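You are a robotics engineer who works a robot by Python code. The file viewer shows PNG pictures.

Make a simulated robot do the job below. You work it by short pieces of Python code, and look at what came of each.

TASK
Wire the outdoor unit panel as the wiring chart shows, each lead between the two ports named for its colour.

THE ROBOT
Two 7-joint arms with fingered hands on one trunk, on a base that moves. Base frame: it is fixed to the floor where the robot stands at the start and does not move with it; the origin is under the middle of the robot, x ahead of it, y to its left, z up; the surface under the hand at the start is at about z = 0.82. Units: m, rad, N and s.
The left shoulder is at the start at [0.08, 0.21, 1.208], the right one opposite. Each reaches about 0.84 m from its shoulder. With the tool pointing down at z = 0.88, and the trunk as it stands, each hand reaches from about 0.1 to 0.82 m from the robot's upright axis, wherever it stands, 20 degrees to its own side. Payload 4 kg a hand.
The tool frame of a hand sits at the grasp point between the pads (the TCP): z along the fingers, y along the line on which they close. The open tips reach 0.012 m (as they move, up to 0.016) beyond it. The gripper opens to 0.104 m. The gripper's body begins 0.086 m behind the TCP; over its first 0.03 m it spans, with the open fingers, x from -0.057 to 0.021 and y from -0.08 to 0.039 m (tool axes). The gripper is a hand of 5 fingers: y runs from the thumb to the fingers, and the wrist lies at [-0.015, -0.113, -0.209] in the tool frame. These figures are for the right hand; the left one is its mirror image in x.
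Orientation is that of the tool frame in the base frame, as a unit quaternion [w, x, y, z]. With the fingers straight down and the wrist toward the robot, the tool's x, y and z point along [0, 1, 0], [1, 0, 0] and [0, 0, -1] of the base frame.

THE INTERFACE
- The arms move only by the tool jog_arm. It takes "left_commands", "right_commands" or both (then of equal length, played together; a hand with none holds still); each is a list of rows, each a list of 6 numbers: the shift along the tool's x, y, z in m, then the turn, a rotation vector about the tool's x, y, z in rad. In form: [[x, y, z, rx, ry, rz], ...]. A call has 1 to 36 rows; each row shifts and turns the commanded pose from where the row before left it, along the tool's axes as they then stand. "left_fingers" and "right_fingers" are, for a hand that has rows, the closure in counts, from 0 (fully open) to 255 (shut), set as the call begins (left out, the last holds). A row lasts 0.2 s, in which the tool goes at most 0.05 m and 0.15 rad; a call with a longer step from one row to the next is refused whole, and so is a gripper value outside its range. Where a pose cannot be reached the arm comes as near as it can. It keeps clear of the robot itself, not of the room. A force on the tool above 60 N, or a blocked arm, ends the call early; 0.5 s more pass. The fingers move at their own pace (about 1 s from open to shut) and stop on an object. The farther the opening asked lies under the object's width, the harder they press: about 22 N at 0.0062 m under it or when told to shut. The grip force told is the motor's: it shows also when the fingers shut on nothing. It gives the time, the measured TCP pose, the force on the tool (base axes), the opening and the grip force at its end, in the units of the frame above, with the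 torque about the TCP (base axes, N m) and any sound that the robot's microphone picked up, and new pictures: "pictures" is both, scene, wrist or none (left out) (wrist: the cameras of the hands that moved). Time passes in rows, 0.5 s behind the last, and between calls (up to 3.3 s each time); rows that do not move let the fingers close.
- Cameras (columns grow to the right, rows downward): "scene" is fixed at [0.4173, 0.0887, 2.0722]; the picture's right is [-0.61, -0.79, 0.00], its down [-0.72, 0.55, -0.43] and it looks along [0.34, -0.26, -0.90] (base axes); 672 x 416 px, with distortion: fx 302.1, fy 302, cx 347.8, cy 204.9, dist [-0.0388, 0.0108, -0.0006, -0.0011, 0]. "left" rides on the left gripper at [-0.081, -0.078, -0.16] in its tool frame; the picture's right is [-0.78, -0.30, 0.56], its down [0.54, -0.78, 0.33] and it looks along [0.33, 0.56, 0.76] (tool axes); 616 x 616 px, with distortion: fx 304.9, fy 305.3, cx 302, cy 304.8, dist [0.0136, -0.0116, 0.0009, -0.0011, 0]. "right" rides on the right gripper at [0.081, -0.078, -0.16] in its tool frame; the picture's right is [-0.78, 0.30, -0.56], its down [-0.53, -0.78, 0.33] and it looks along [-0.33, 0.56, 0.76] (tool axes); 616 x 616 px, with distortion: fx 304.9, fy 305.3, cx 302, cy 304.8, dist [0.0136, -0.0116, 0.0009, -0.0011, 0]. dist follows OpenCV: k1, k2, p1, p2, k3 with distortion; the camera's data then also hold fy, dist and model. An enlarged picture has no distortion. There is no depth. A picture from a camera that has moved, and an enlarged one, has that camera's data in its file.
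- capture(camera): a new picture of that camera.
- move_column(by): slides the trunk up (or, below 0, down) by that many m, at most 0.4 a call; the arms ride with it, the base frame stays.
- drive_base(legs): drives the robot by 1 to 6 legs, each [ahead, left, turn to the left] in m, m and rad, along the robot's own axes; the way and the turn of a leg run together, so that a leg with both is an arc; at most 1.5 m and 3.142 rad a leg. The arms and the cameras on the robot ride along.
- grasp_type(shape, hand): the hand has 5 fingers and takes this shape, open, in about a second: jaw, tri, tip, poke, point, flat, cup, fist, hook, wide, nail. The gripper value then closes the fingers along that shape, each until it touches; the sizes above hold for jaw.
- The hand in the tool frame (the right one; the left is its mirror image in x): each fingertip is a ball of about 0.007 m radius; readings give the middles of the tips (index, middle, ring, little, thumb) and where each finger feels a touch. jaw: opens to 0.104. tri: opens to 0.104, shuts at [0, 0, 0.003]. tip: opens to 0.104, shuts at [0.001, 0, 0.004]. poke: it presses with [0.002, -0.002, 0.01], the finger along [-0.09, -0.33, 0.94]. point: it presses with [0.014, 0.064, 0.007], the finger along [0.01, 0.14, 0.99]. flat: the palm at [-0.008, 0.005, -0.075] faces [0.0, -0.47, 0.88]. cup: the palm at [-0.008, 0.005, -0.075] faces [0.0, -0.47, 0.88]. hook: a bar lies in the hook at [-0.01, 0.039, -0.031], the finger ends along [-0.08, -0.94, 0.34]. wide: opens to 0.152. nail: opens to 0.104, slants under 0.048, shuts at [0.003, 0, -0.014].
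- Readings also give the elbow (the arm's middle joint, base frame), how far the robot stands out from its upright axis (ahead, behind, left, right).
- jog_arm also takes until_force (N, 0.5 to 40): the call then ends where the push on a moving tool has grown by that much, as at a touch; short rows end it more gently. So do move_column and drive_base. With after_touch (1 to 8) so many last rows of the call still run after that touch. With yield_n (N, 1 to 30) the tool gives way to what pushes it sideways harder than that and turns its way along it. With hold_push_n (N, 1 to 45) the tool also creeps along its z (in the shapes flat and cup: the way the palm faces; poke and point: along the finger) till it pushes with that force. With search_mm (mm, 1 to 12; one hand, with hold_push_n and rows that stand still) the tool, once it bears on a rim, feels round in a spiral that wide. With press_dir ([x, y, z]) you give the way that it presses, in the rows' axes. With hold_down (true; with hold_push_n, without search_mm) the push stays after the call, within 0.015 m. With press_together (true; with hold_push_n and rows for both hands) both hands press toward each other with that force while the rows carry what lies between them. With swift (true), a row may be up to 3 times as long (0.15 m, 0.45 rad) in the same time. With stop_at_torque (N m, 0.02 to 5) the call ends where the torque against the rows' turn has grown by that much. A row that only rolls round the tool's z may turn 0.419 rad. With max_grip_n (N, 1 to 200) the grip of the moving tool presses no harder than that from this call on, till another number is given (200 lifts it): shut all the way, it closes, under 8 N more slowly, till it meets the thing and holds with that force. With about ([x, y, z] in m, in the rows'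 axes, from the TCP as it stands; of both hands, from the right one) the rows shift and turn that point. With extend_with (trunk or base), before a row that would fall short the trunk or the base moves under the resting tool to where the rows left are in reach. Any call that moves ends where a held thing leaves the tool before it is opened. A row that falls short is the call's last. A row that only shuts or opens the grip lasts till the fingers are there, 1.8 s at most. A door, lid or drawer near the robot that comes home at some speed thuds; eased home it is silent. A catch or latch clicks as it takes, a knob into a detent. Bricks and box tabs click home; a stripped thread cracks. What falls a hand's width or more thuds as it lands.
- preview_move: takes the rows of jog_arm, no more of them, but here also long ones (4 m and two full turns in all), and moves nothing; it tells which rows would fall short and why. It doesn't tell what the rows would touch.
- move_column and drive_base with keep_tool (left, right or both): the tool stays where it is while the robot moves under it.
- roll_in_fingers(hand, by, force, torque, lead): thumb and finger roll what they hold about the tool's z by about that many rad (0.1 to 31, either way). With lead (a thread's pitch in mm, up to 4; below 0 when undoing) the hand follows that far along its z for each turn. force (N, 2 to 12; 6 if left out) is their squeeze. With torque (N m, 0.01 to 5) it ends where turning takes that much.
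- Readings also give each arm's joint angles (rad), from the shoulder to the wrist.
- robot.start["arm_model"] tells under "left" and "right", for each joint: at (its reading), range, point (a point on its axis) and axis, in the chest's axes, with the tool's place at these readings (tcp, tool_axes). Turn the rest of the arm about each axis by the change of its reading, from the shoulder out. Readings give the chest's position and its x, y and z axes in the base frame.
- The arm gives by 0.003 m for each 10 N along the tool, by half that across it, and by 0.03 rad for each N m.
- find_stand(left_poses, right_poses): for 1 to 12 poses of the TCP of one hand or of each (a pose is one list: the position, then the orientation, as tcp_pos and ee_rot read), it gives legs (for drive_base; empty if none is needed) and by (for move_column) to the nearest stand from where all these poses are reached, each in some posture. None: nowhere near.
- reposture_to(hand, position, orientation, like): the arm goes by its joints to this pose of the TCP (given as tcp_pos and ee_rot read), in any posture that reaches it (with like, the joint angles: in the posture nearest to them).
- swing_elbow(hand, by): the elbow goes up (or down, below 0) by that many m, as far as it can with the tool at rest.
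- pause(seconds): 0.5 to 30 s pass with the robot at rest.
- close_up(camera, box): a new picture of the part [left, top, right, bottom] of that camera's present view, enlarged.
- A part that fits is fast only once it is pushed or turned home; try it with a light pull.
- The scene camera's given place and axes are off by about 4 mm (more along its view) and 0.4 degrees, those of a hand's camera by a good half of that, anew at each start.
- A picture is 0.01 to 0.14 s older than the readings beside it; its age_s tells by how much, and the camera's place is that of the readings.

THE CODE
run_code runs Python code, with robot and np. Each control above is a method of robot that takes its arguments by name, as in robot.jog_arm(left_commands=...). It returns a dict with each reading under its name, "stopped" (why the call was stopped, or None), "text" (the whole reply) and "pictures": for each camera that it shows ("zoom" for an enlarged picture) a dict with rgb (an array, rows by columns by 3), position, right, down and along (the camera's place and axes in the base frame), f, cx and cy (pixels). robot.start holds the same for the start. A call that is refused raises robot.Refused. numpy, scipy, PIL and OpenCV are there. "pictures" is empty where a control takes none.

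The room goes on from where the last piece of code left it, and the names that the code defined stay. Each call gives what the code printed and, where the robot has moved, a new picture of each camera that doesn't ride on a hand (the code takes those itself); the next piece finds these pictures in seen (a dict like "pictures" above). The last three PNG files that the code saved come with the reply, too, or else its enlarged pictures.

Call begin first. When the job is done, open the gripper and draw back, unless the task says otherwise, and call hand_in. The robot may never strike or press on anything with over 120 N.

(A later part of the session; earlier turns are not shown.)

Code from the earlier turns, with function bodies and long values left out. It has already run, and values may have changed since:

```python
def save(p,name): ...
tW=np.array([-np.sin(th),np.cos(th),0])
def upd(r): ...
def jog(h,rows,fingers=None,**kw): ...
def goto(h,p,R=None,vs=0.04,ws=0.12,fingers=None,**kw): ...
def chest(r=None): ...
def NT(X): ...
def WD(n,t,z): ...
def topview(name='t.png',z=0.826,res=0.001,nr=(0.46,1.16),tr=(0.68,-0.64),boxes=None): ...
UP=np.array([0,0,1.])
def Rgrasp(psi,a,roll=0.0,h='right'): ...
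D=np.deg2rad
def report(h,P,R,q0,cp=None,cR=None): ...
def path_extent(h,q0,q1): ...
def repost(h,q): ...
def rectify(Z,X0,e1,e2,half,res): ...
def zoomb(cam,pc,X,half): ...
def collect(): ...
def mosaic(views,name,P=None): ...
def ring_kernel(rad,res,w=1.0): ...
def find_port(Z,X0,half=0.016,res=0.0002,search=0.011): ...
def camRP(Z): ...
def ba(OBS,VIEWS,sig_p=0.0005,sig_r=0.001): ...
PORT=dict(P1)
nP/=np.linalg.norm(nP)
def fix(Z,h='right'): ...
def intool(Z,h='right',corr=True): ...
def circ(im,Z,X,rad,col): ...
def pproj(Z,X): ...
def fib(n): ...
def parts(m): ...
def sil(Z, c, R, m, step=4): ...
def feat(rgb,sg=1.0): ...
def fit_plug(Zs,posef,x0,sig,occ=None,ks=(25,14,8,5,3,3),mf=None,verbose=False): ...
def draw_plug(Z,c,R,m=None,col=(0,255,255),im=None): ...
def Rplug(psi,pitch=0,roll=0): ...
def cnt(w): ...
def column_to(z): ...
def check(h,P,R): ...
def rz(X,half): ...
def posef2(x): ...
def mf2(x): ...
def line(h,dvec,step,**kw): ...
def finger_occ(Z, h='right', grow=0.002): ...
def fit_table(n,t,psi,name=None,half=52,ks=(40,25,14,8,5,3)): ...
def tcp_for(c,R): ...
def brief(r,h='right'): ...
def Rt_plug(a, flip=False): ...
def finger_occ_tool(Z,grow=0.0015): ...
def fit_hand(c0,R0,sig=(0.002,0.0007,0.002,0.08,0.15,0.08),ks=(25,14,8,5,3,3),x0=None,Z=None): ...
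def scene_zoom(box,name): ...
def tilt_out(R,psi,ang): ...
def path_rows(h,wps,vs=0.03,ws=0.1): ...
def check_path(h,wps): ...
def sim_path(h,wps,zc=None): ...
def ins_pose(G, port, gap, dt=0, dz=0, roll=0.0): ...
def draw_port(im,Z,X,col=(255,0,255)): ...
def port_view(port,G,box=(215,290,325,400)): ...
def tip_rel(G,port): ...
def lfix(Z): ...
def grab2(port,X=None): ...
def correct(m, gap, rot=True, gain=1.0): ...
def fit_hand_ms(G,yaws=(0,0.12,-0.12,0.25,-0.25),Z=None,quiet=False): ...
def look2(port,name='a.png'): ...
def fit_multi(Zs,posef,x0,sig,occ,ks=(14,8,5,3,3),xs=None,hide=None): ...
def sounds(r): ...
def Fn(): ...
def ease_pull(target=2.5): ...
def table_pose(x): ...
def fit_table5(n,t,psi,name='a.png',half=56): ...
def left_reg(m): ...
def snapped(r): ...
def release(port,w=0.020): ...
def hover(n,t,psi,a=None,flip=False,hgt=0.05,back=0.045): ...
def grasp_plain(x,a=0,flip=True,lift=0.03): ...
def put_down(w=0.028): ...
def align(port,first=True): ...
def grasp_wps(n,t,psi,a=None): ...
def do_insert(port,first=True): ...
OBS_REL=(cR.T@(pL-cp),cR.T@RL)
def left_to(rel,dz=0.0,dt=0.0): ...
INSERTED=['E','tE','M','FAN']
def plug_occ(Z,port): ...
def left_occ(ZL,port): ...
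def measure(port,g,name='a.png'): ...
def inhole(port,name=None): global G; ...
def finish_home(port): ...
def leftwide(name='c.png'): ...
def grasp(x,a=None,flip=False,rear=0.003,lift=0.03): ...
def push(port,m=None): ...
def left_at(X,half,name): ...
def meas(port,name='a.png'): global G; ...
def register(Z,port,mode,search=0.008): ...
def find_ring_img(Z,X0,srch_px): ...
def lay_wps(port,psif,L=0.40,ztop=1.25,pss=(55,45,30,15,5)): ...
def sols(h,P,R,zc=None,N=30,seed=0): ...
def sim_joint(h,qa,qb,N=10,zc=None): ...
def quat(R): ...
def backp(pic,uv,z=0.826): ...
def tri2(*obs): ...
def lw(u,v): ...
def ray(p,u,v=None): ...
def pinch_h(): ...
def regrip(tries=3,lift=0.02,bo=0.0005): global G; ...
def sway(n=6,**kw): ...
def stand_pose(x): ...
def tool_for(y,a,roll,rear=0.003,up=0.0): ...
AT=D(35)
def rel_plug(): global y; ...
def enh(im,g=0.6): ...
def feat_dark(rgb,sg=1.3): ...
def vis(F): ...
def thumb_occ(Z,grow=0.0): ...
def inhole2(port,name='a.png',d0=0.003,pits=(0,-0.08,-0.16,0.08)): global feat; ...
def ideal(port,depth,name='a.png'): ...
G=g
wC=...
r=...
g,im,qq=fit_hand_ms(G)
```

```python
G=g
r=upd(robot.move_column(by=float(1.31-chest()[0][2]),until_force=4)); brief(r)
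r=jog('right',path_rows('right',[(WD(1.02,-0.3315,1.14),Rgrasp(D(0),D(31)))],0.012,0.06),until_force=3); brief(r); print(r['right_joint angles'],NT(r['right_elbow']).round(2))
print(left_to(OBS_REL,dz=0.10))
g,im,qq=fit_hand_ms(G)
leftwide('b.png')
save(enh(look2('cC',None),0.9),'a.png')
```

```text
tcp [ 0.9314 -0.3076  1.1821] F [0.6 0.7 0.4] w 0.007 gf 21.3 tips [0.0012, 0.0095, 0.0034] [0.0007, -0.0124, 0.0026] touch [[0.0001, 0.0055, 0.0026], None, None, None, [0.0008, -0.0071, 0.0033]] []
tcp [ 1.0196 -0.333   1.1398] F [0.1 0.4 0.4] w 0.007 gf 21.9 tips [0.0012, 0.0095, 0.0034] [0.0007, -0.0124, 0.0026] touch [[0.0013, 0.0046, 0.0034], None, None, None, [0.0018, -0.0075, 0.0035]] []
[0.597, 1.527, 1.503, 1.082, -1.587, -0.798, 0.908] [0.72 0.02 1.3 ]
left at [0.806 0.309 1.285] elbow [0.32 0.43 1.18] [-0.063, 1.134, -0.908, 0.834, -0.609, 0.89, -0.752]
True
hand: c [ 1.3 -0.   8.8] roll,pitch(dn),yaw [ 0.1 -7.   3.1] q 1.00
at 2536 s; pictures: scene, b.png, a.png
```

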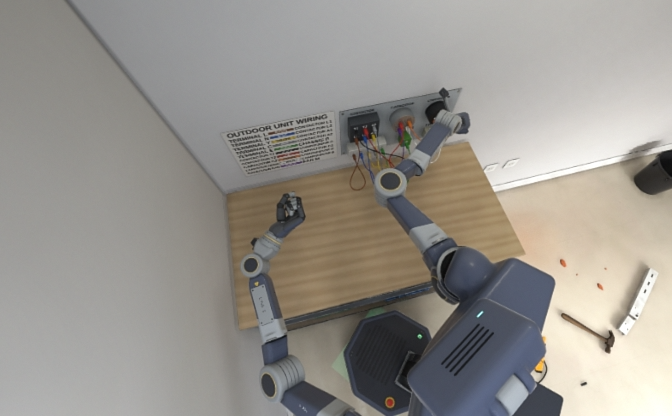

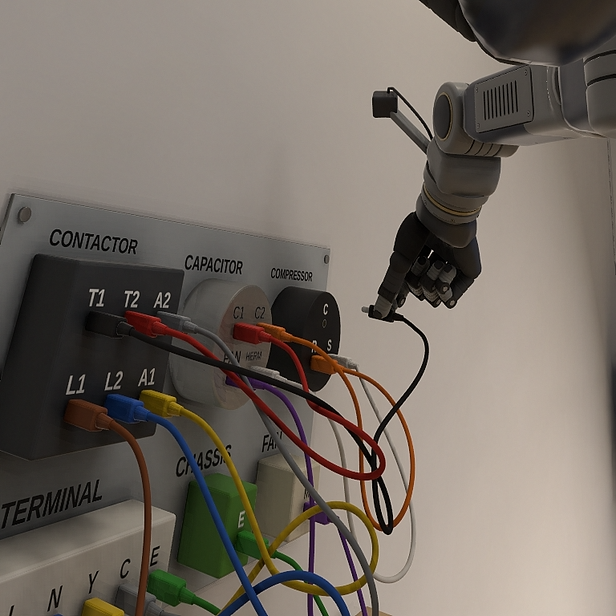

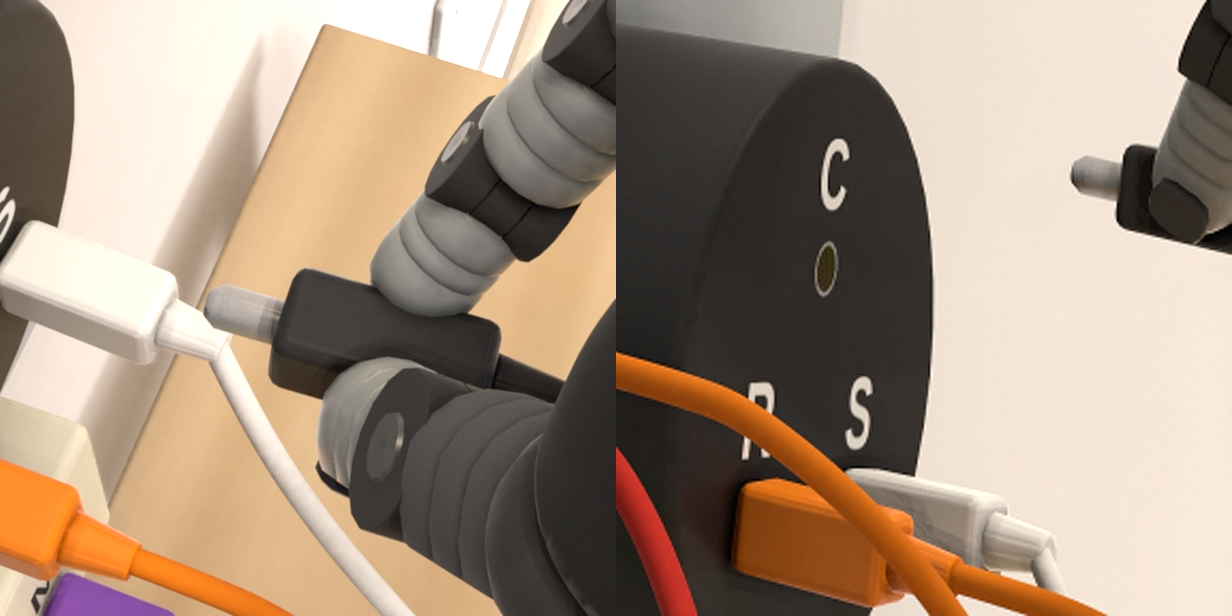

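```python
G=g
Pi,Ri=ins_pose(G,'cC',0.018,dz=-0.002)
print(check('right',Pi+nP*0.035,Ri))
goto('right',Pi,Ri,vs=0.012,ws=0.06); upd(robot.pause(seconds=1.0))
m=meas('cC'); print(m['ok']); save(enh(m['im'],0.9),'a.png')
```

```text
True
cC tip n,t,z [-19.2   1.6   0.5] yaw,pitch [-0.3  0.3] q 0.72 ringR 1.00/1.0 ringL 0.99/2.2 c_tool [ 2.4 -1.3  6.1]
True
at 2539 s; pictures: scene, a.png
```

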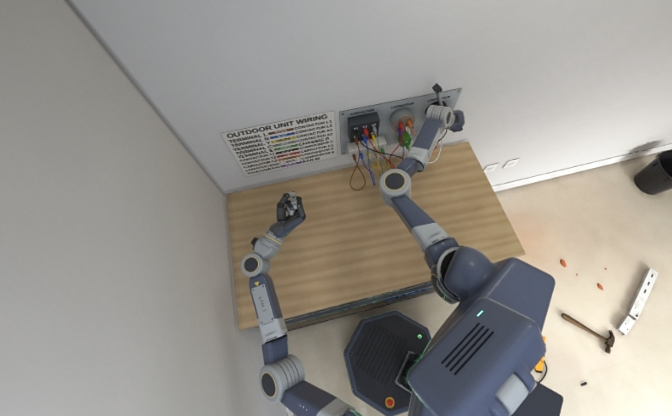

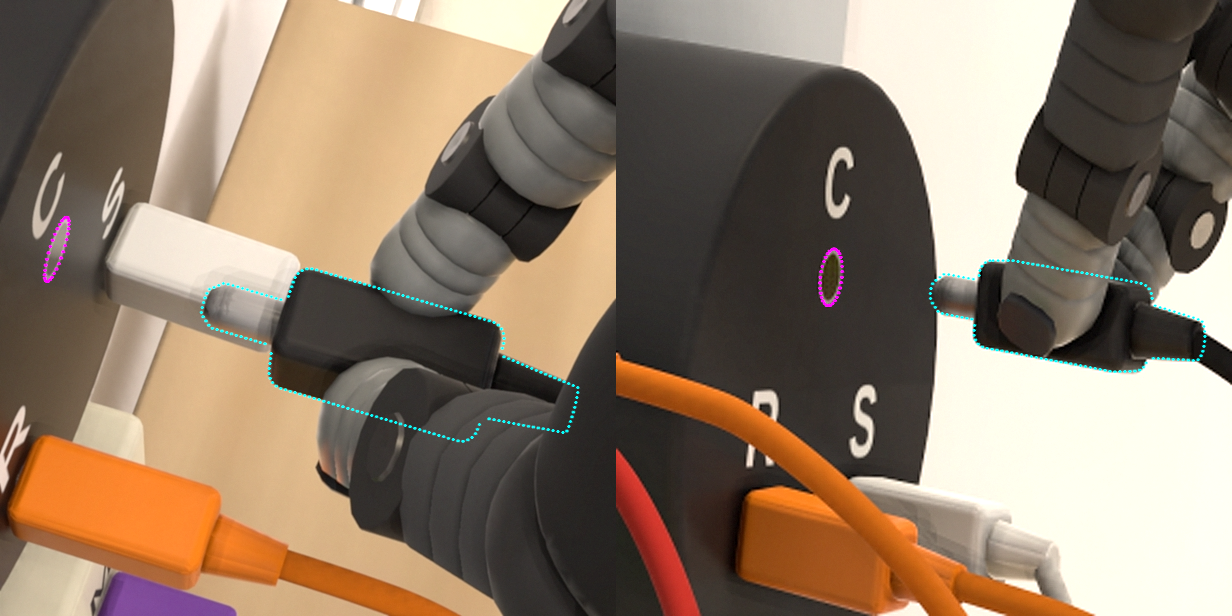

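```python
ims=[]
for gap,gain in ((0.008,1.0),(0.0045,0.8)):
    correct(m,gap,gain=gain); upd(robot.pause(seconds=0.7)); m=meas('cC'); ims.append(enh(m['im'],0.9))
    if not m['ok']: print('not trusted'); break
save(np.vstack(ims),'a.png')
```

```text
cC tip n,t,z [-7.2 -0.6  1.1] yaw,pitch [-1.   0.7] q 0.71 ringR 0.83/0.6 ringL 0.99/0.0 c_tool [ 2.7 -1.3  6.1]
cC tip n,t,z [-4.1 -0.9 -0.1] yaw,pitch [-0.3  0.2] q 0.74 ringR 0.89/0.7 ringL 0.99/0.0 c_tool [ 2.4 -1.   6.8]
at 2542 s; pictures: scene, a.png
```

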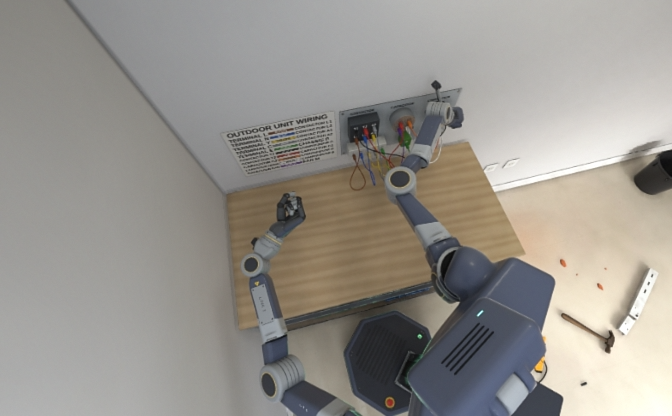

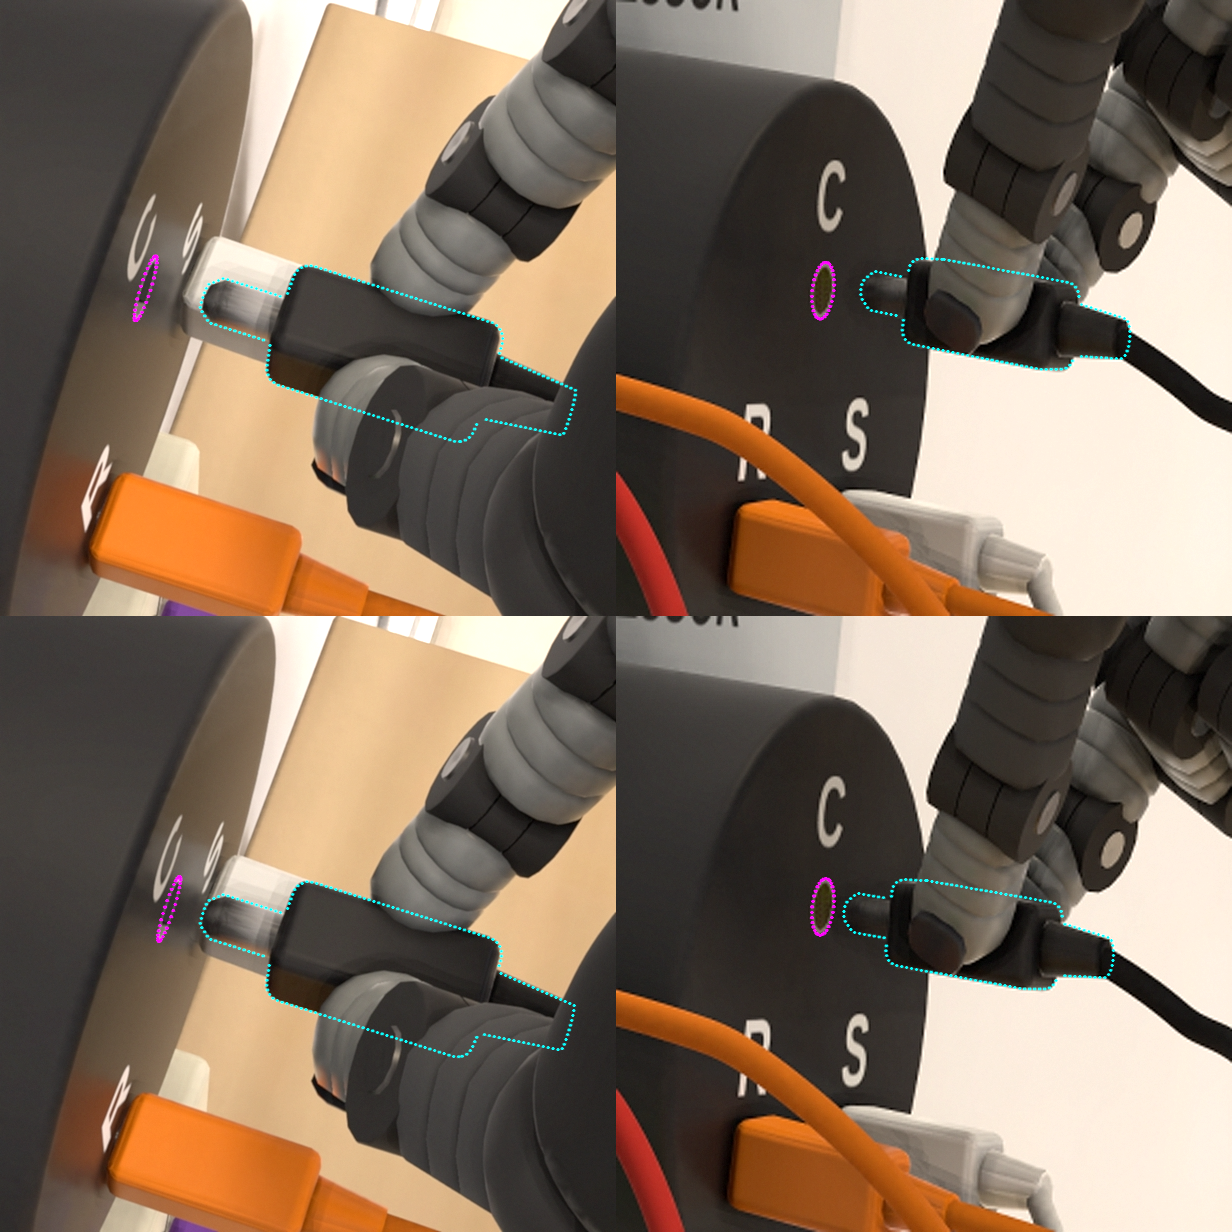

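```python
correct(m,0.0045,gain=0.7); upd(robot.pause(seconds=0.7)); m=meas('cC'); im0=enh(m['im'],0.9)
if m['ok'] and np.abs(m['tip'][1:]).max()<0.0008:
    r=line('right',nP*(-m['tip'][0]+0.003)-0.5*(m['tip'][1]*tW+m['tip'][2]*UP),0.0007,until_force=3)
    s=inhole('cC'); save(np.vstack([im0,enh(s['im'],0.9)]),'a.png')
else: save(im0,'a.png')
```

```text
cC tip n,t,z [-4.1 -0.2 -0.6] yaw,pitch [ 0.1 -0.1] q 0.72 ringR 0.78/1.2 ringL 0.98/0.1 c_tool [ 2.5 -1.   6.6]
 depth 0.9 lat 0.6 -0.3 yaw,pitch,roll [ 1.7  0.5 -0.4] q 0.77 F [-2.1 -1.   0.4] gf 21.3 []
at 2546 s; pictures: scene, a.png
```

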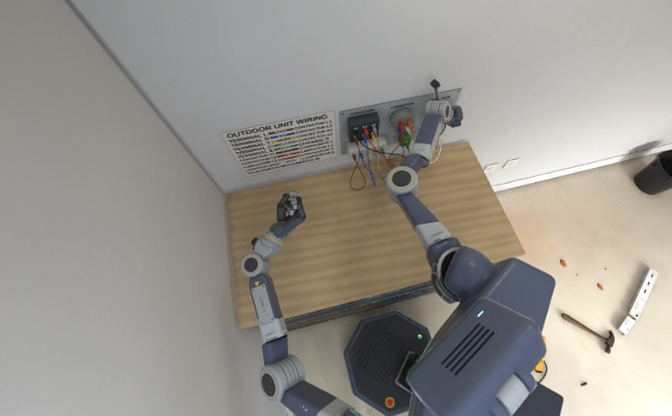

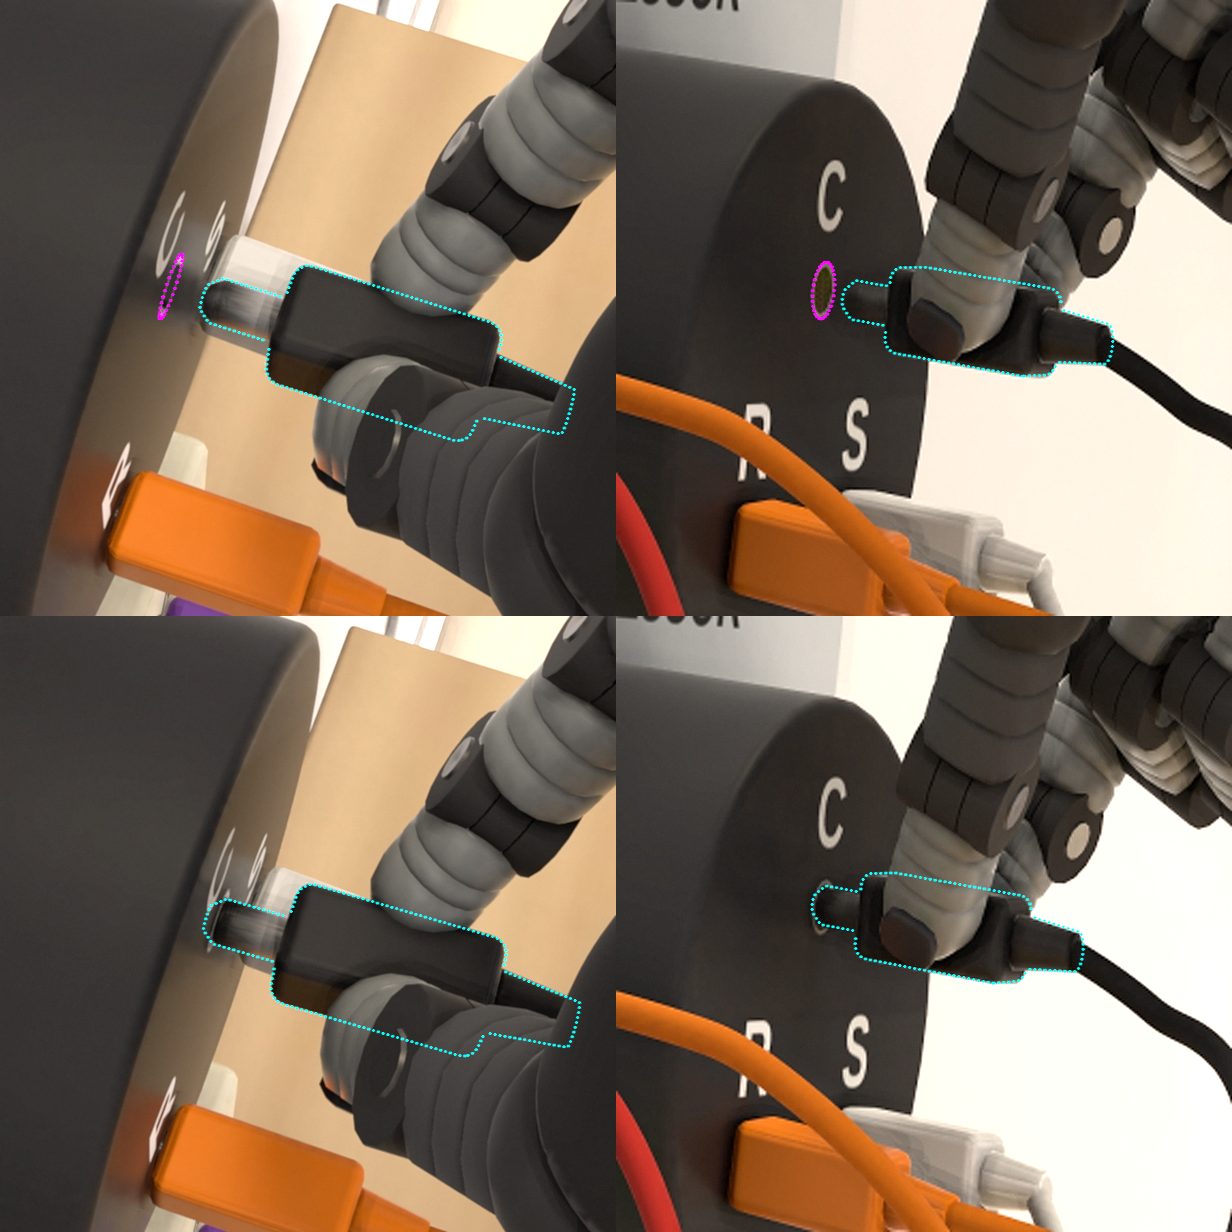

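```python
ims=[]; sn=False
for i in range(2):
    r=line('right',nP*0.002-tW*0.0002,0.0006,until_force=6)
    s=inhole('cC'); ims.append(enh(s['im'],0.9))
    if snapped(r): print('SNAP'); sn=True; break
    if np.abs(s['ang']).max()>D(6): break
save(np.vstack(ims),'a.png')
```

```text
depth 2.4 lat 0.0 -0.5 yaw,pitch,roll [ 2.5 -0.5 -0.9] q 0.82 F [-3.7 -0.5  0.3] gf 22.3 []
 depth 3.3 lat -0.2 -0.9 yaw,pitch,roll [ 4.1 -1.5 -2.1] q 0.74 F [-5.  0.  1.] gf 22.2 []
at 2548 s; pictures: scene, a.png
```

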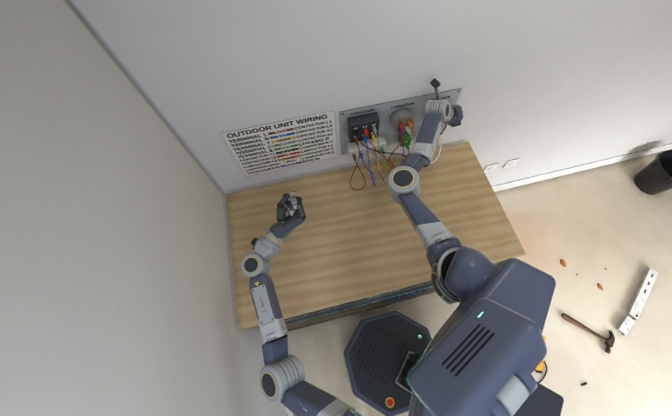

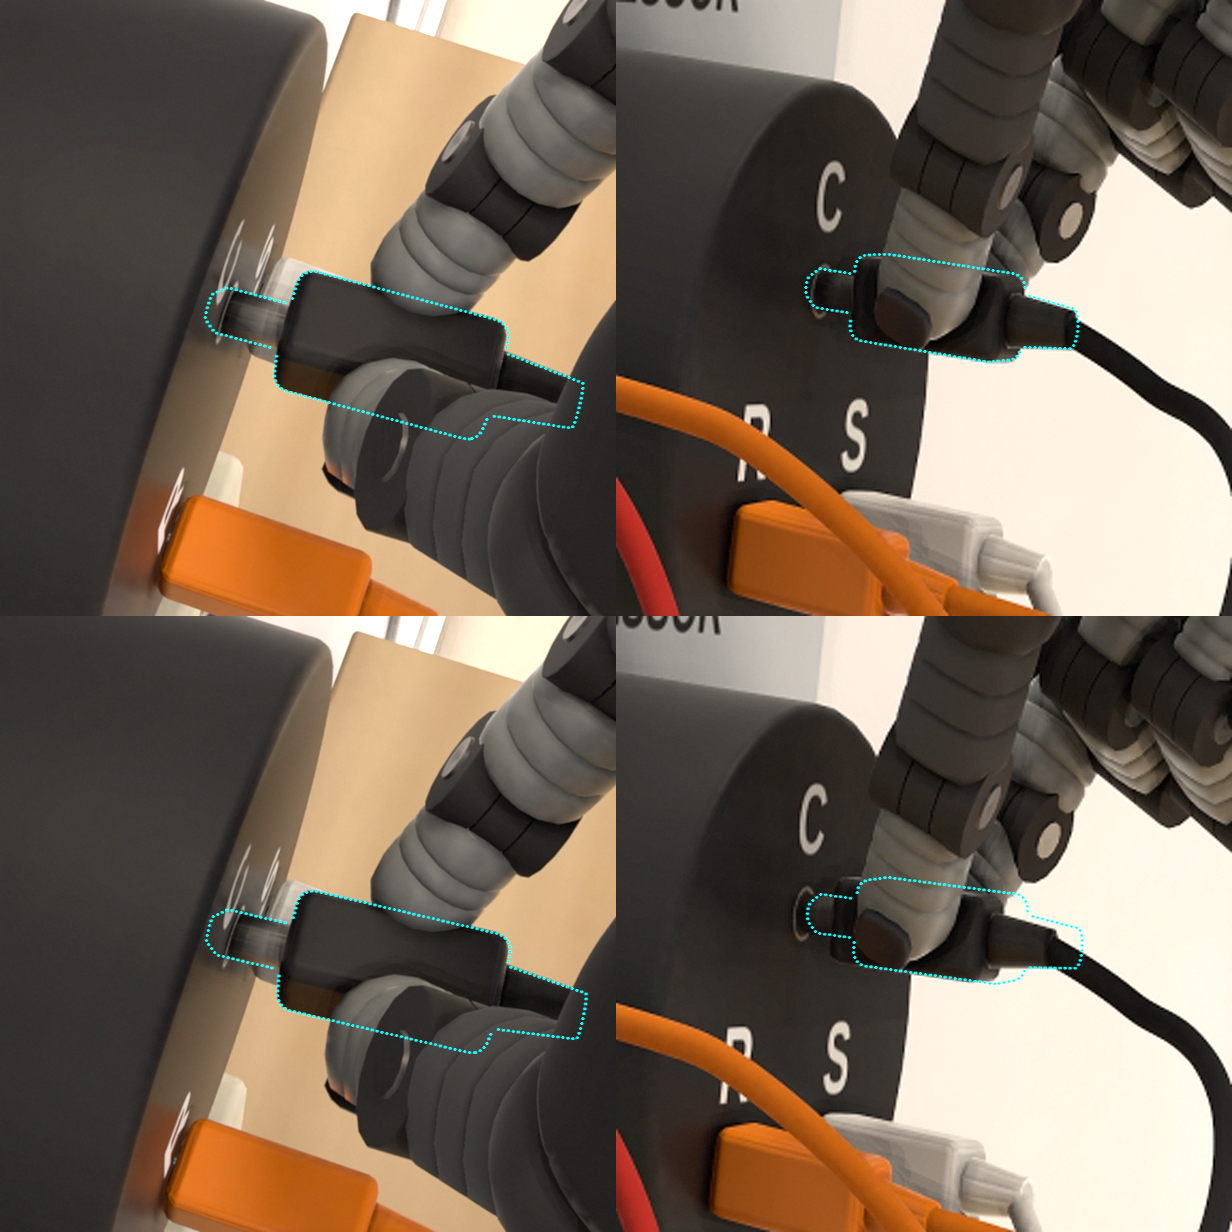

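```python
ims=[]; sn=False; lat=0.001*tW
for i in range(3):
    r=line('right',nP*0.0022+lat,0.0006,until_force=6)
    s=inhole('cC'); ims.append(enh(s['im'],0.9))
    if snapped(r): print('SNAP'); sn=True; break
    if np.abs(s['ang']).max()>D(7) or -NT(r['right_wrist_force'])[0]>15: break
    lat=float(np.clip(0.014*s['ang'][0],-0.001,0.001))*tW
save(np.vstack(ims[-2:]),'a.png')
```

```text
depth 3.1 lat 1.1 0.5 yaw,pitch,roll [ 3.8 -2.6 -2.8] q 0.71 F [-6.   0.4  0.3] gf 21.9 []
 depth 4.7 lat 0.8 1.1 yaw,pitch,roll [ 3.3 -3.1 -3.2] q 0.74 F [-8.9  0.2  2.1] gf 22.0 []
 depth 4.7 lat 0.5 0.2 yaw,pitch,roll [ 3.  -3.4 -3. ] q 0.83 F [-10.7  -1.    1.3] gf 21.9 []
at 2551 s; pictures: scene, a.png
```

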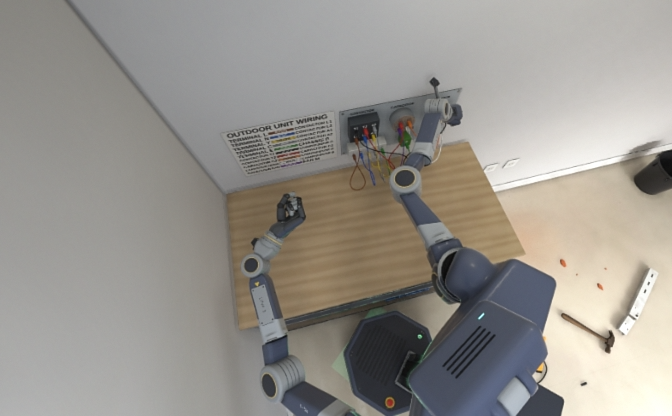

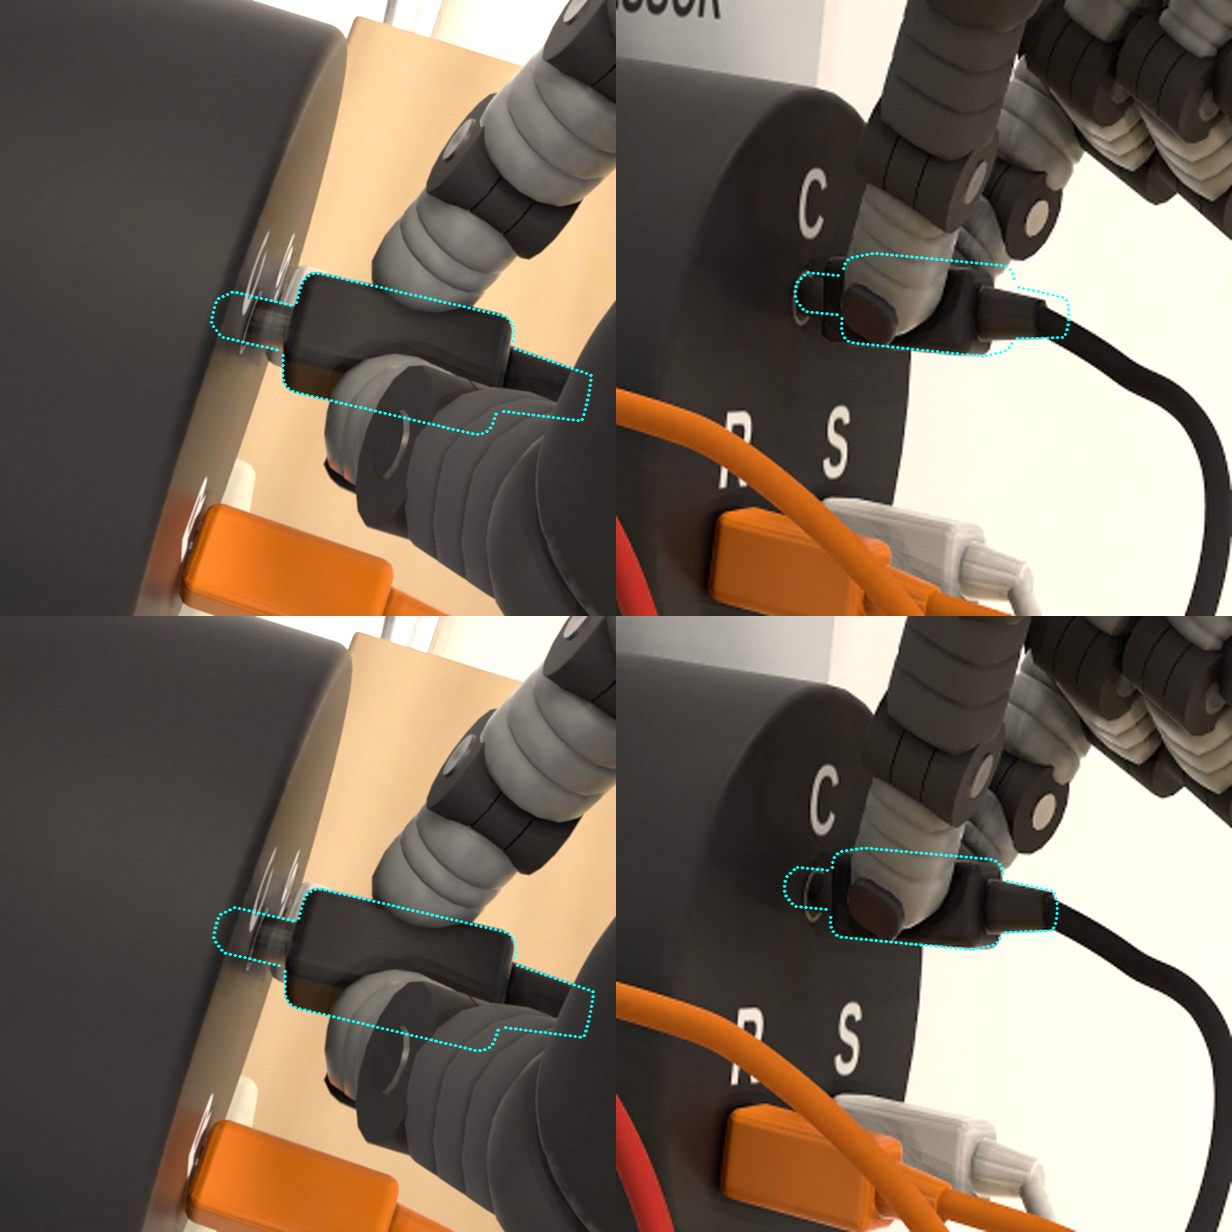

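```python
ims=[]; sn=False; lat=0.0003*tW-0.0007*UP
for i in range(3):
    r=line('right',nP*0.002+lat,0.0006,until_force=6)
    s=inhole('cC'); ims.append(enh(s['im'],0.9))
    if snapped(r): print('SNAP'); sn=True; break
    if np.abs(s['ang']).max()>D(7) or -NT(r['right_wrist_force'])[0]>16: break
    lat=float(np.clip(0.010*s['ang'][0],-0.0006,0.0006))*tW+float(np.clip(0.010*s['ang'][1],-0.0006,0.0006))*UP
save(np.vstack(ims[-2:]),'a.png')
```

```text
depth 5.0 lat -0.2 0.9 yaw,pitch,roll [ 3.6 -2.6 -2.7] q 0.87 F [-14.4   0.    1.6] gf 21.7 []
 depth 10.0 lat 0.6 0.5 yaw,pitch,roll [ 0.7  0.1 -1.8] q 0.73 F [-12.9   0.7   0.8] gf 22.0 ['heard: snap']
SNAP
at 2554 s; pictures: scene, a.png
```

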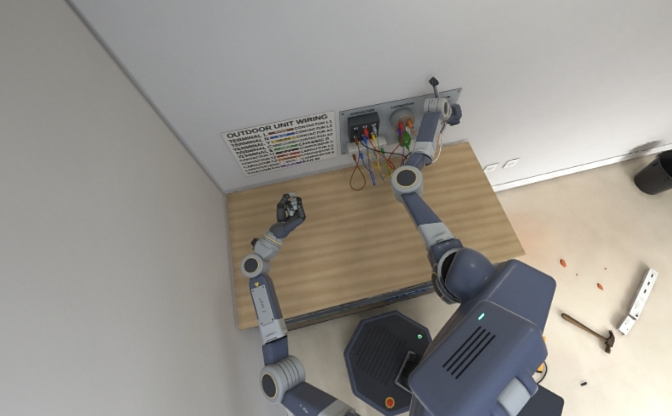

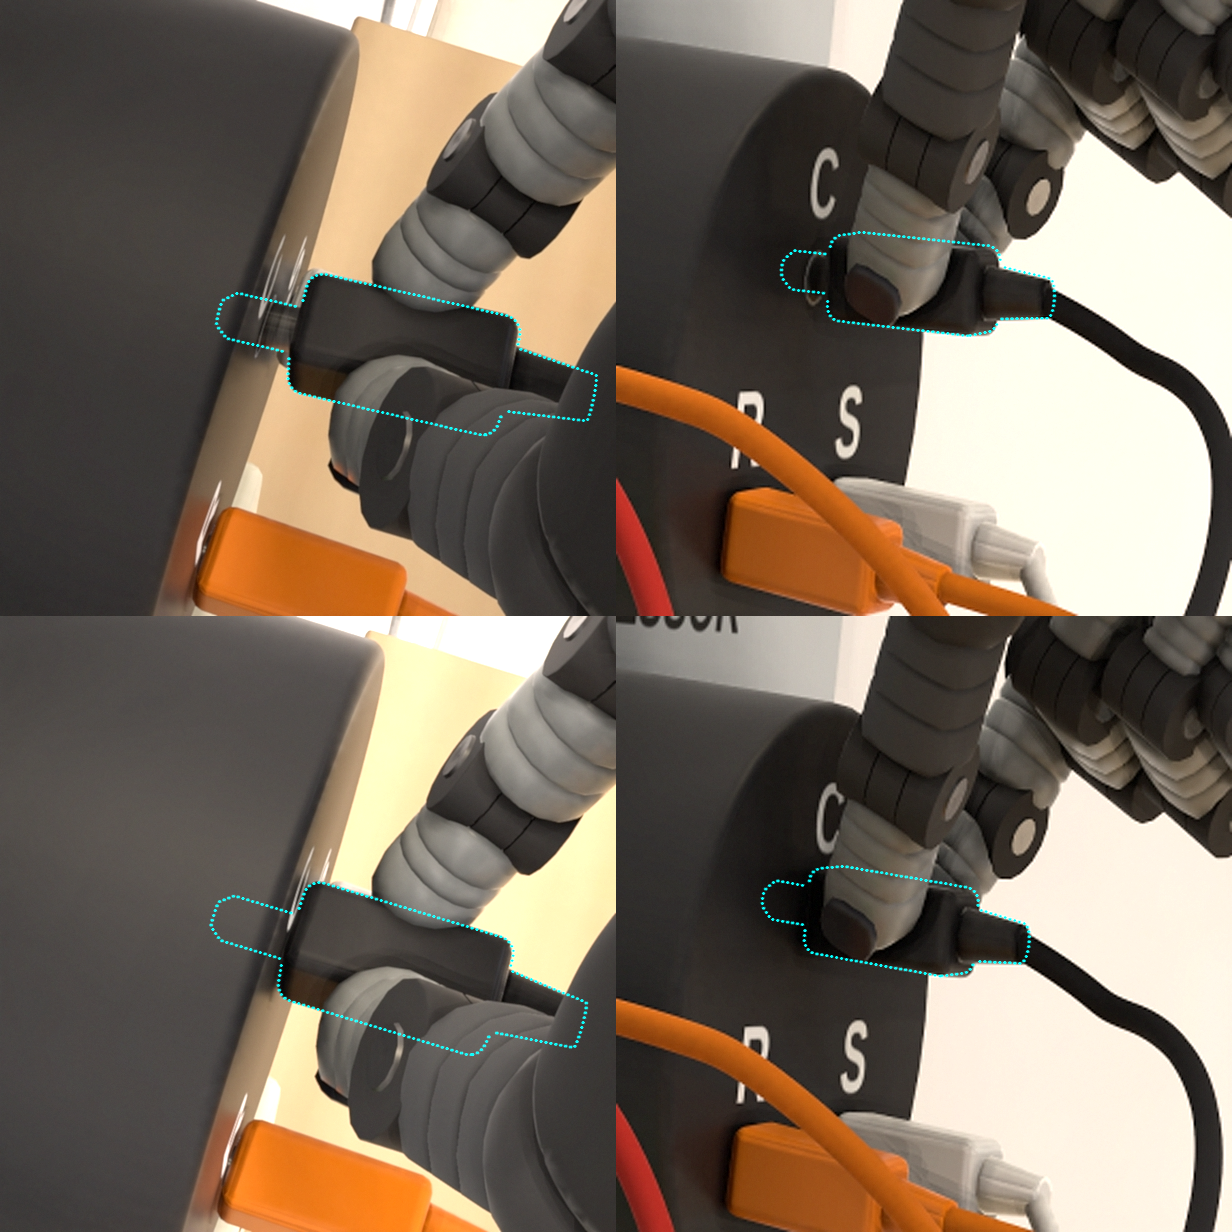

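```python
finish_home('cC'); INSERTED.append('cC')
release('cC',w=0.018)
leftwide('b.png'); print(len(set(INSERTED)),sorted(set(PORT)-set(INSERTED)))
```

```text
home F [-13.6   1.1   0.9]
pull F [ 3.  -2.2  1.3] steps 5 tcp [ 1.0707 -0.33    1.1227]
tcp [ 1.0683 -0.3303  1.121 ] F [-0.1  1.   0.2] w 0.0188 gf 0.0 tips [0.0001, 0.0164, 0.0039] [-0.0002, -0.017, 0.0028] touch None []
pulled back mm 5.5 []
20 []
at 2566 s; pictures: scene, a.png, b.png
```

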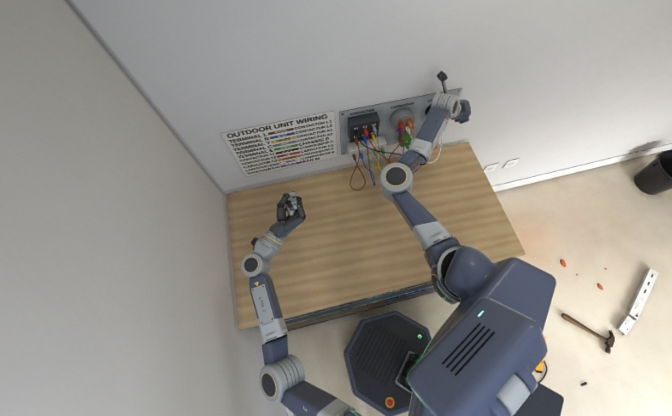

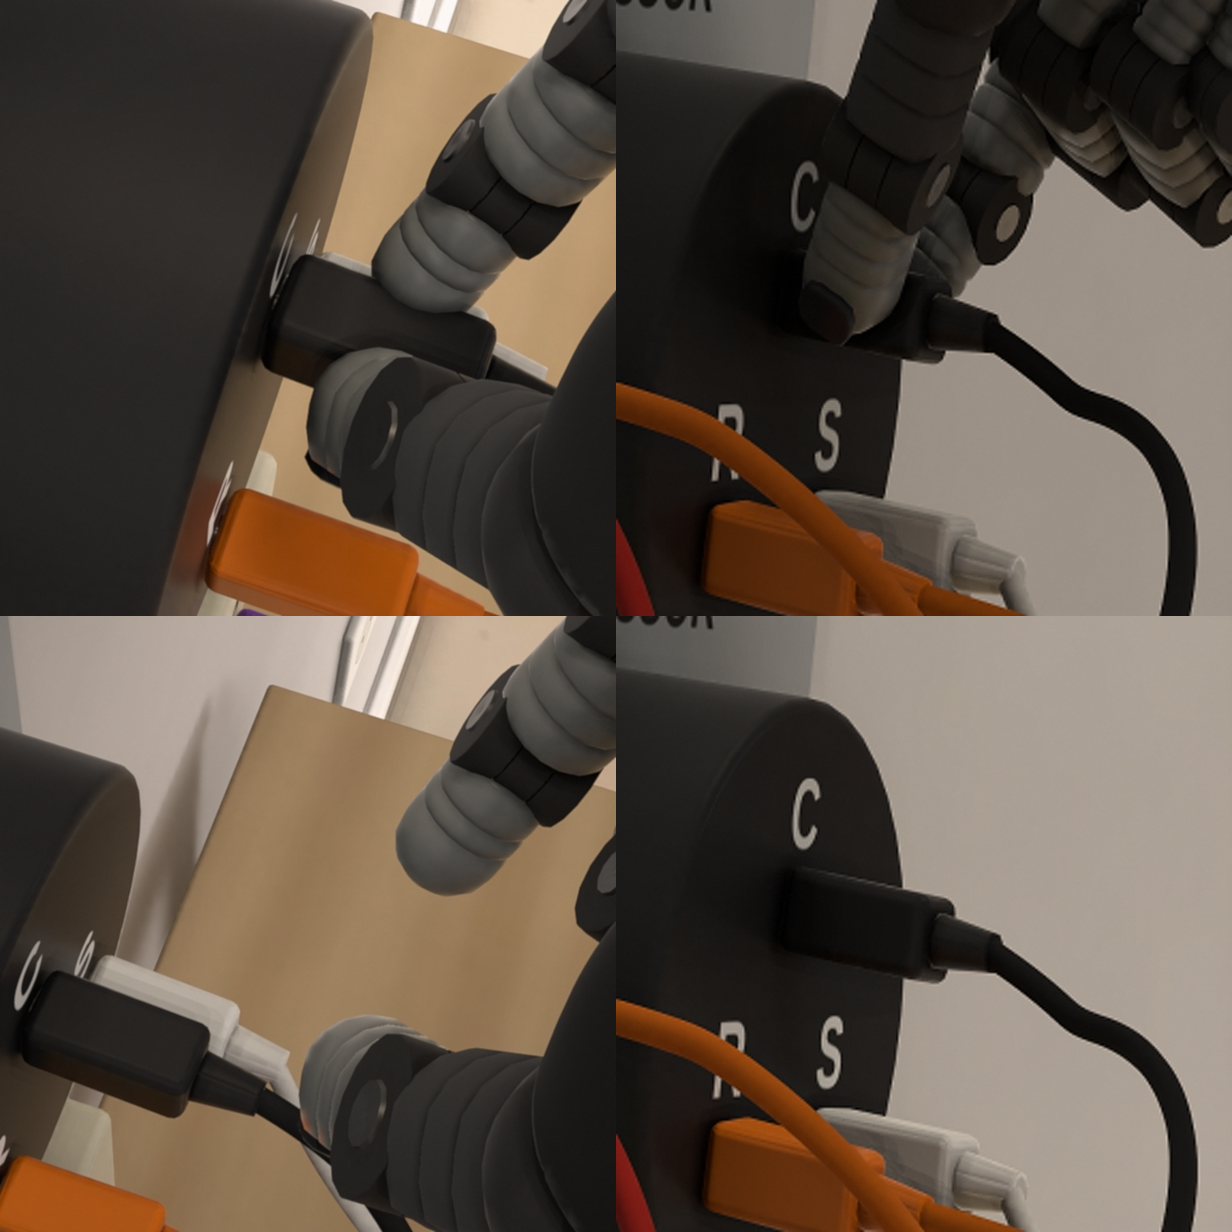

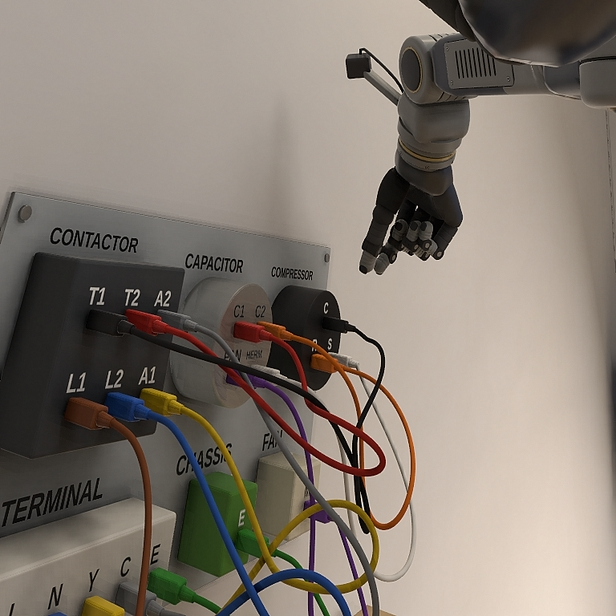

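```python
wps=[(WD(0.95,-0.32,1.24),Rgrasp(D(0),AT)),(WD(0.80,-0.22,1.22),Rgrasp(D(10),D(45)))]
if check_path('right',wps):
    r=jog('right',path_rows('right',wps,0.025,0.08)); brief(r); print(r['right_joint angles'])
left_at(WD(1.14,0.32,1.02),150,'b.png')
scene_zoom([215,100,345,180],'t.png')
scene_zoom([335,85,470,195],'a.png')
```

```text
tcp [ 0.8004 -0.2208  1.2207] F [ 0.2  0.4 -0.9] w 0.0188 gf 0.0 tips [0.0001, 0.0164, 0.0039] [-0.0002, -0.017, 0.0028] touch None []
[0.035, 1.812, 1.443, 2.285, -0.958, -0.984, -0.169]
at 2570 s; pictures: scene, b.png, t.png, a.png
```

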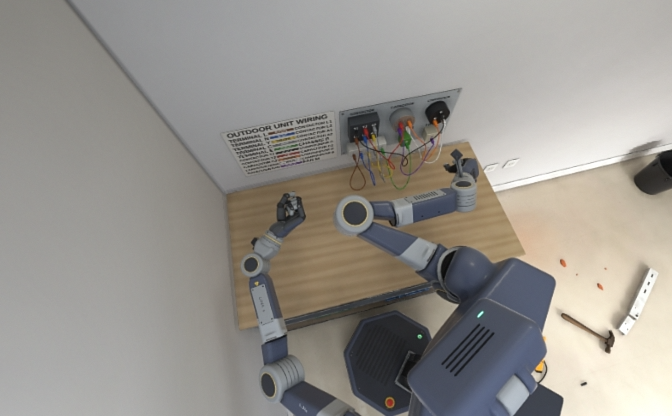

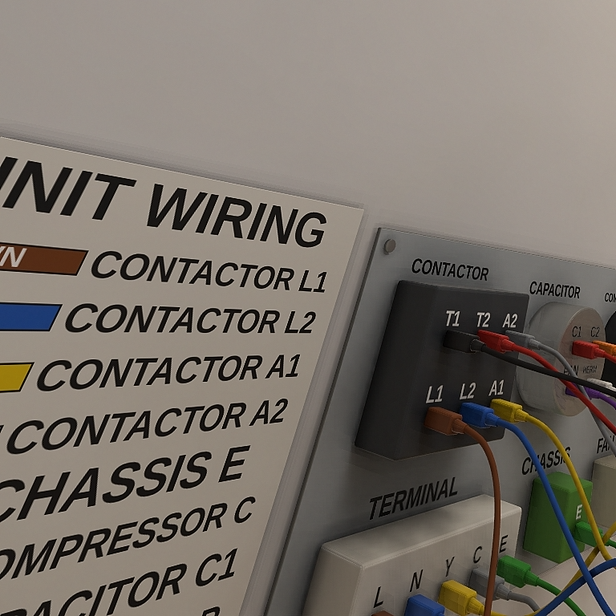

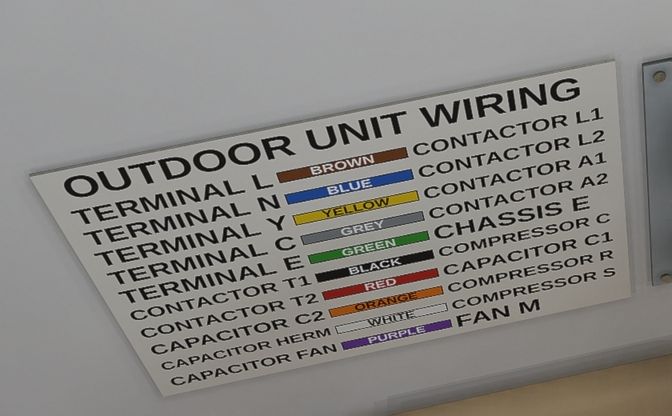

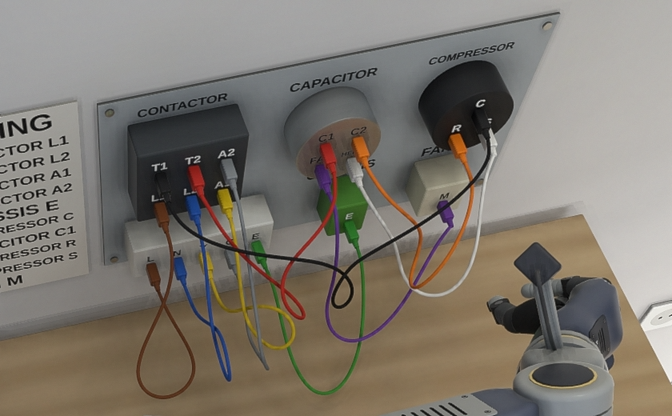

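```python
print(left_to(OBS_REL,dz=0.0)); upd(robot.pause(seconds=1.0))
def lz(X,halfm):
    pc=robot.capture(camera='left')['pictures']['left']; dist=(X-pc['position'])@pc['along']
    Z=zoomb('left',pc,X,304.9*halfm/dist); return enh(np.rot90(Z['rgb'],2).copy(),0.9)
mean=lambda ks:np.mean([PORT[k] for k in ks],0)-nP*0.012
A=lz(mean(['T1','A2','L1','A1']),0.06); B=lz(mean(['tL','tE']),0.065); C=lz(mean(['C1','C2','FAN','HERM']),0.05); Dd=lz(mean(['cC','cR','cS']),0.05); E=lz(mean(['E']),0.045); F=lz(mean(['M']),0.045)
save(np.hstack([A,B]),'a.png'); save(np.hstack([C,Dd]),'b.png'); save(np.hstack([E,F]),'t.png')
```

```text
left at [0.807 0.312 1.185] elbow [0.32 0.41 1.15] [-0.15, 1.021, -0.857, 0.6, -0.559, 1.042, -1.012]
True
at 2573 s; pictures: scene, a.png, b.png, t.png
```

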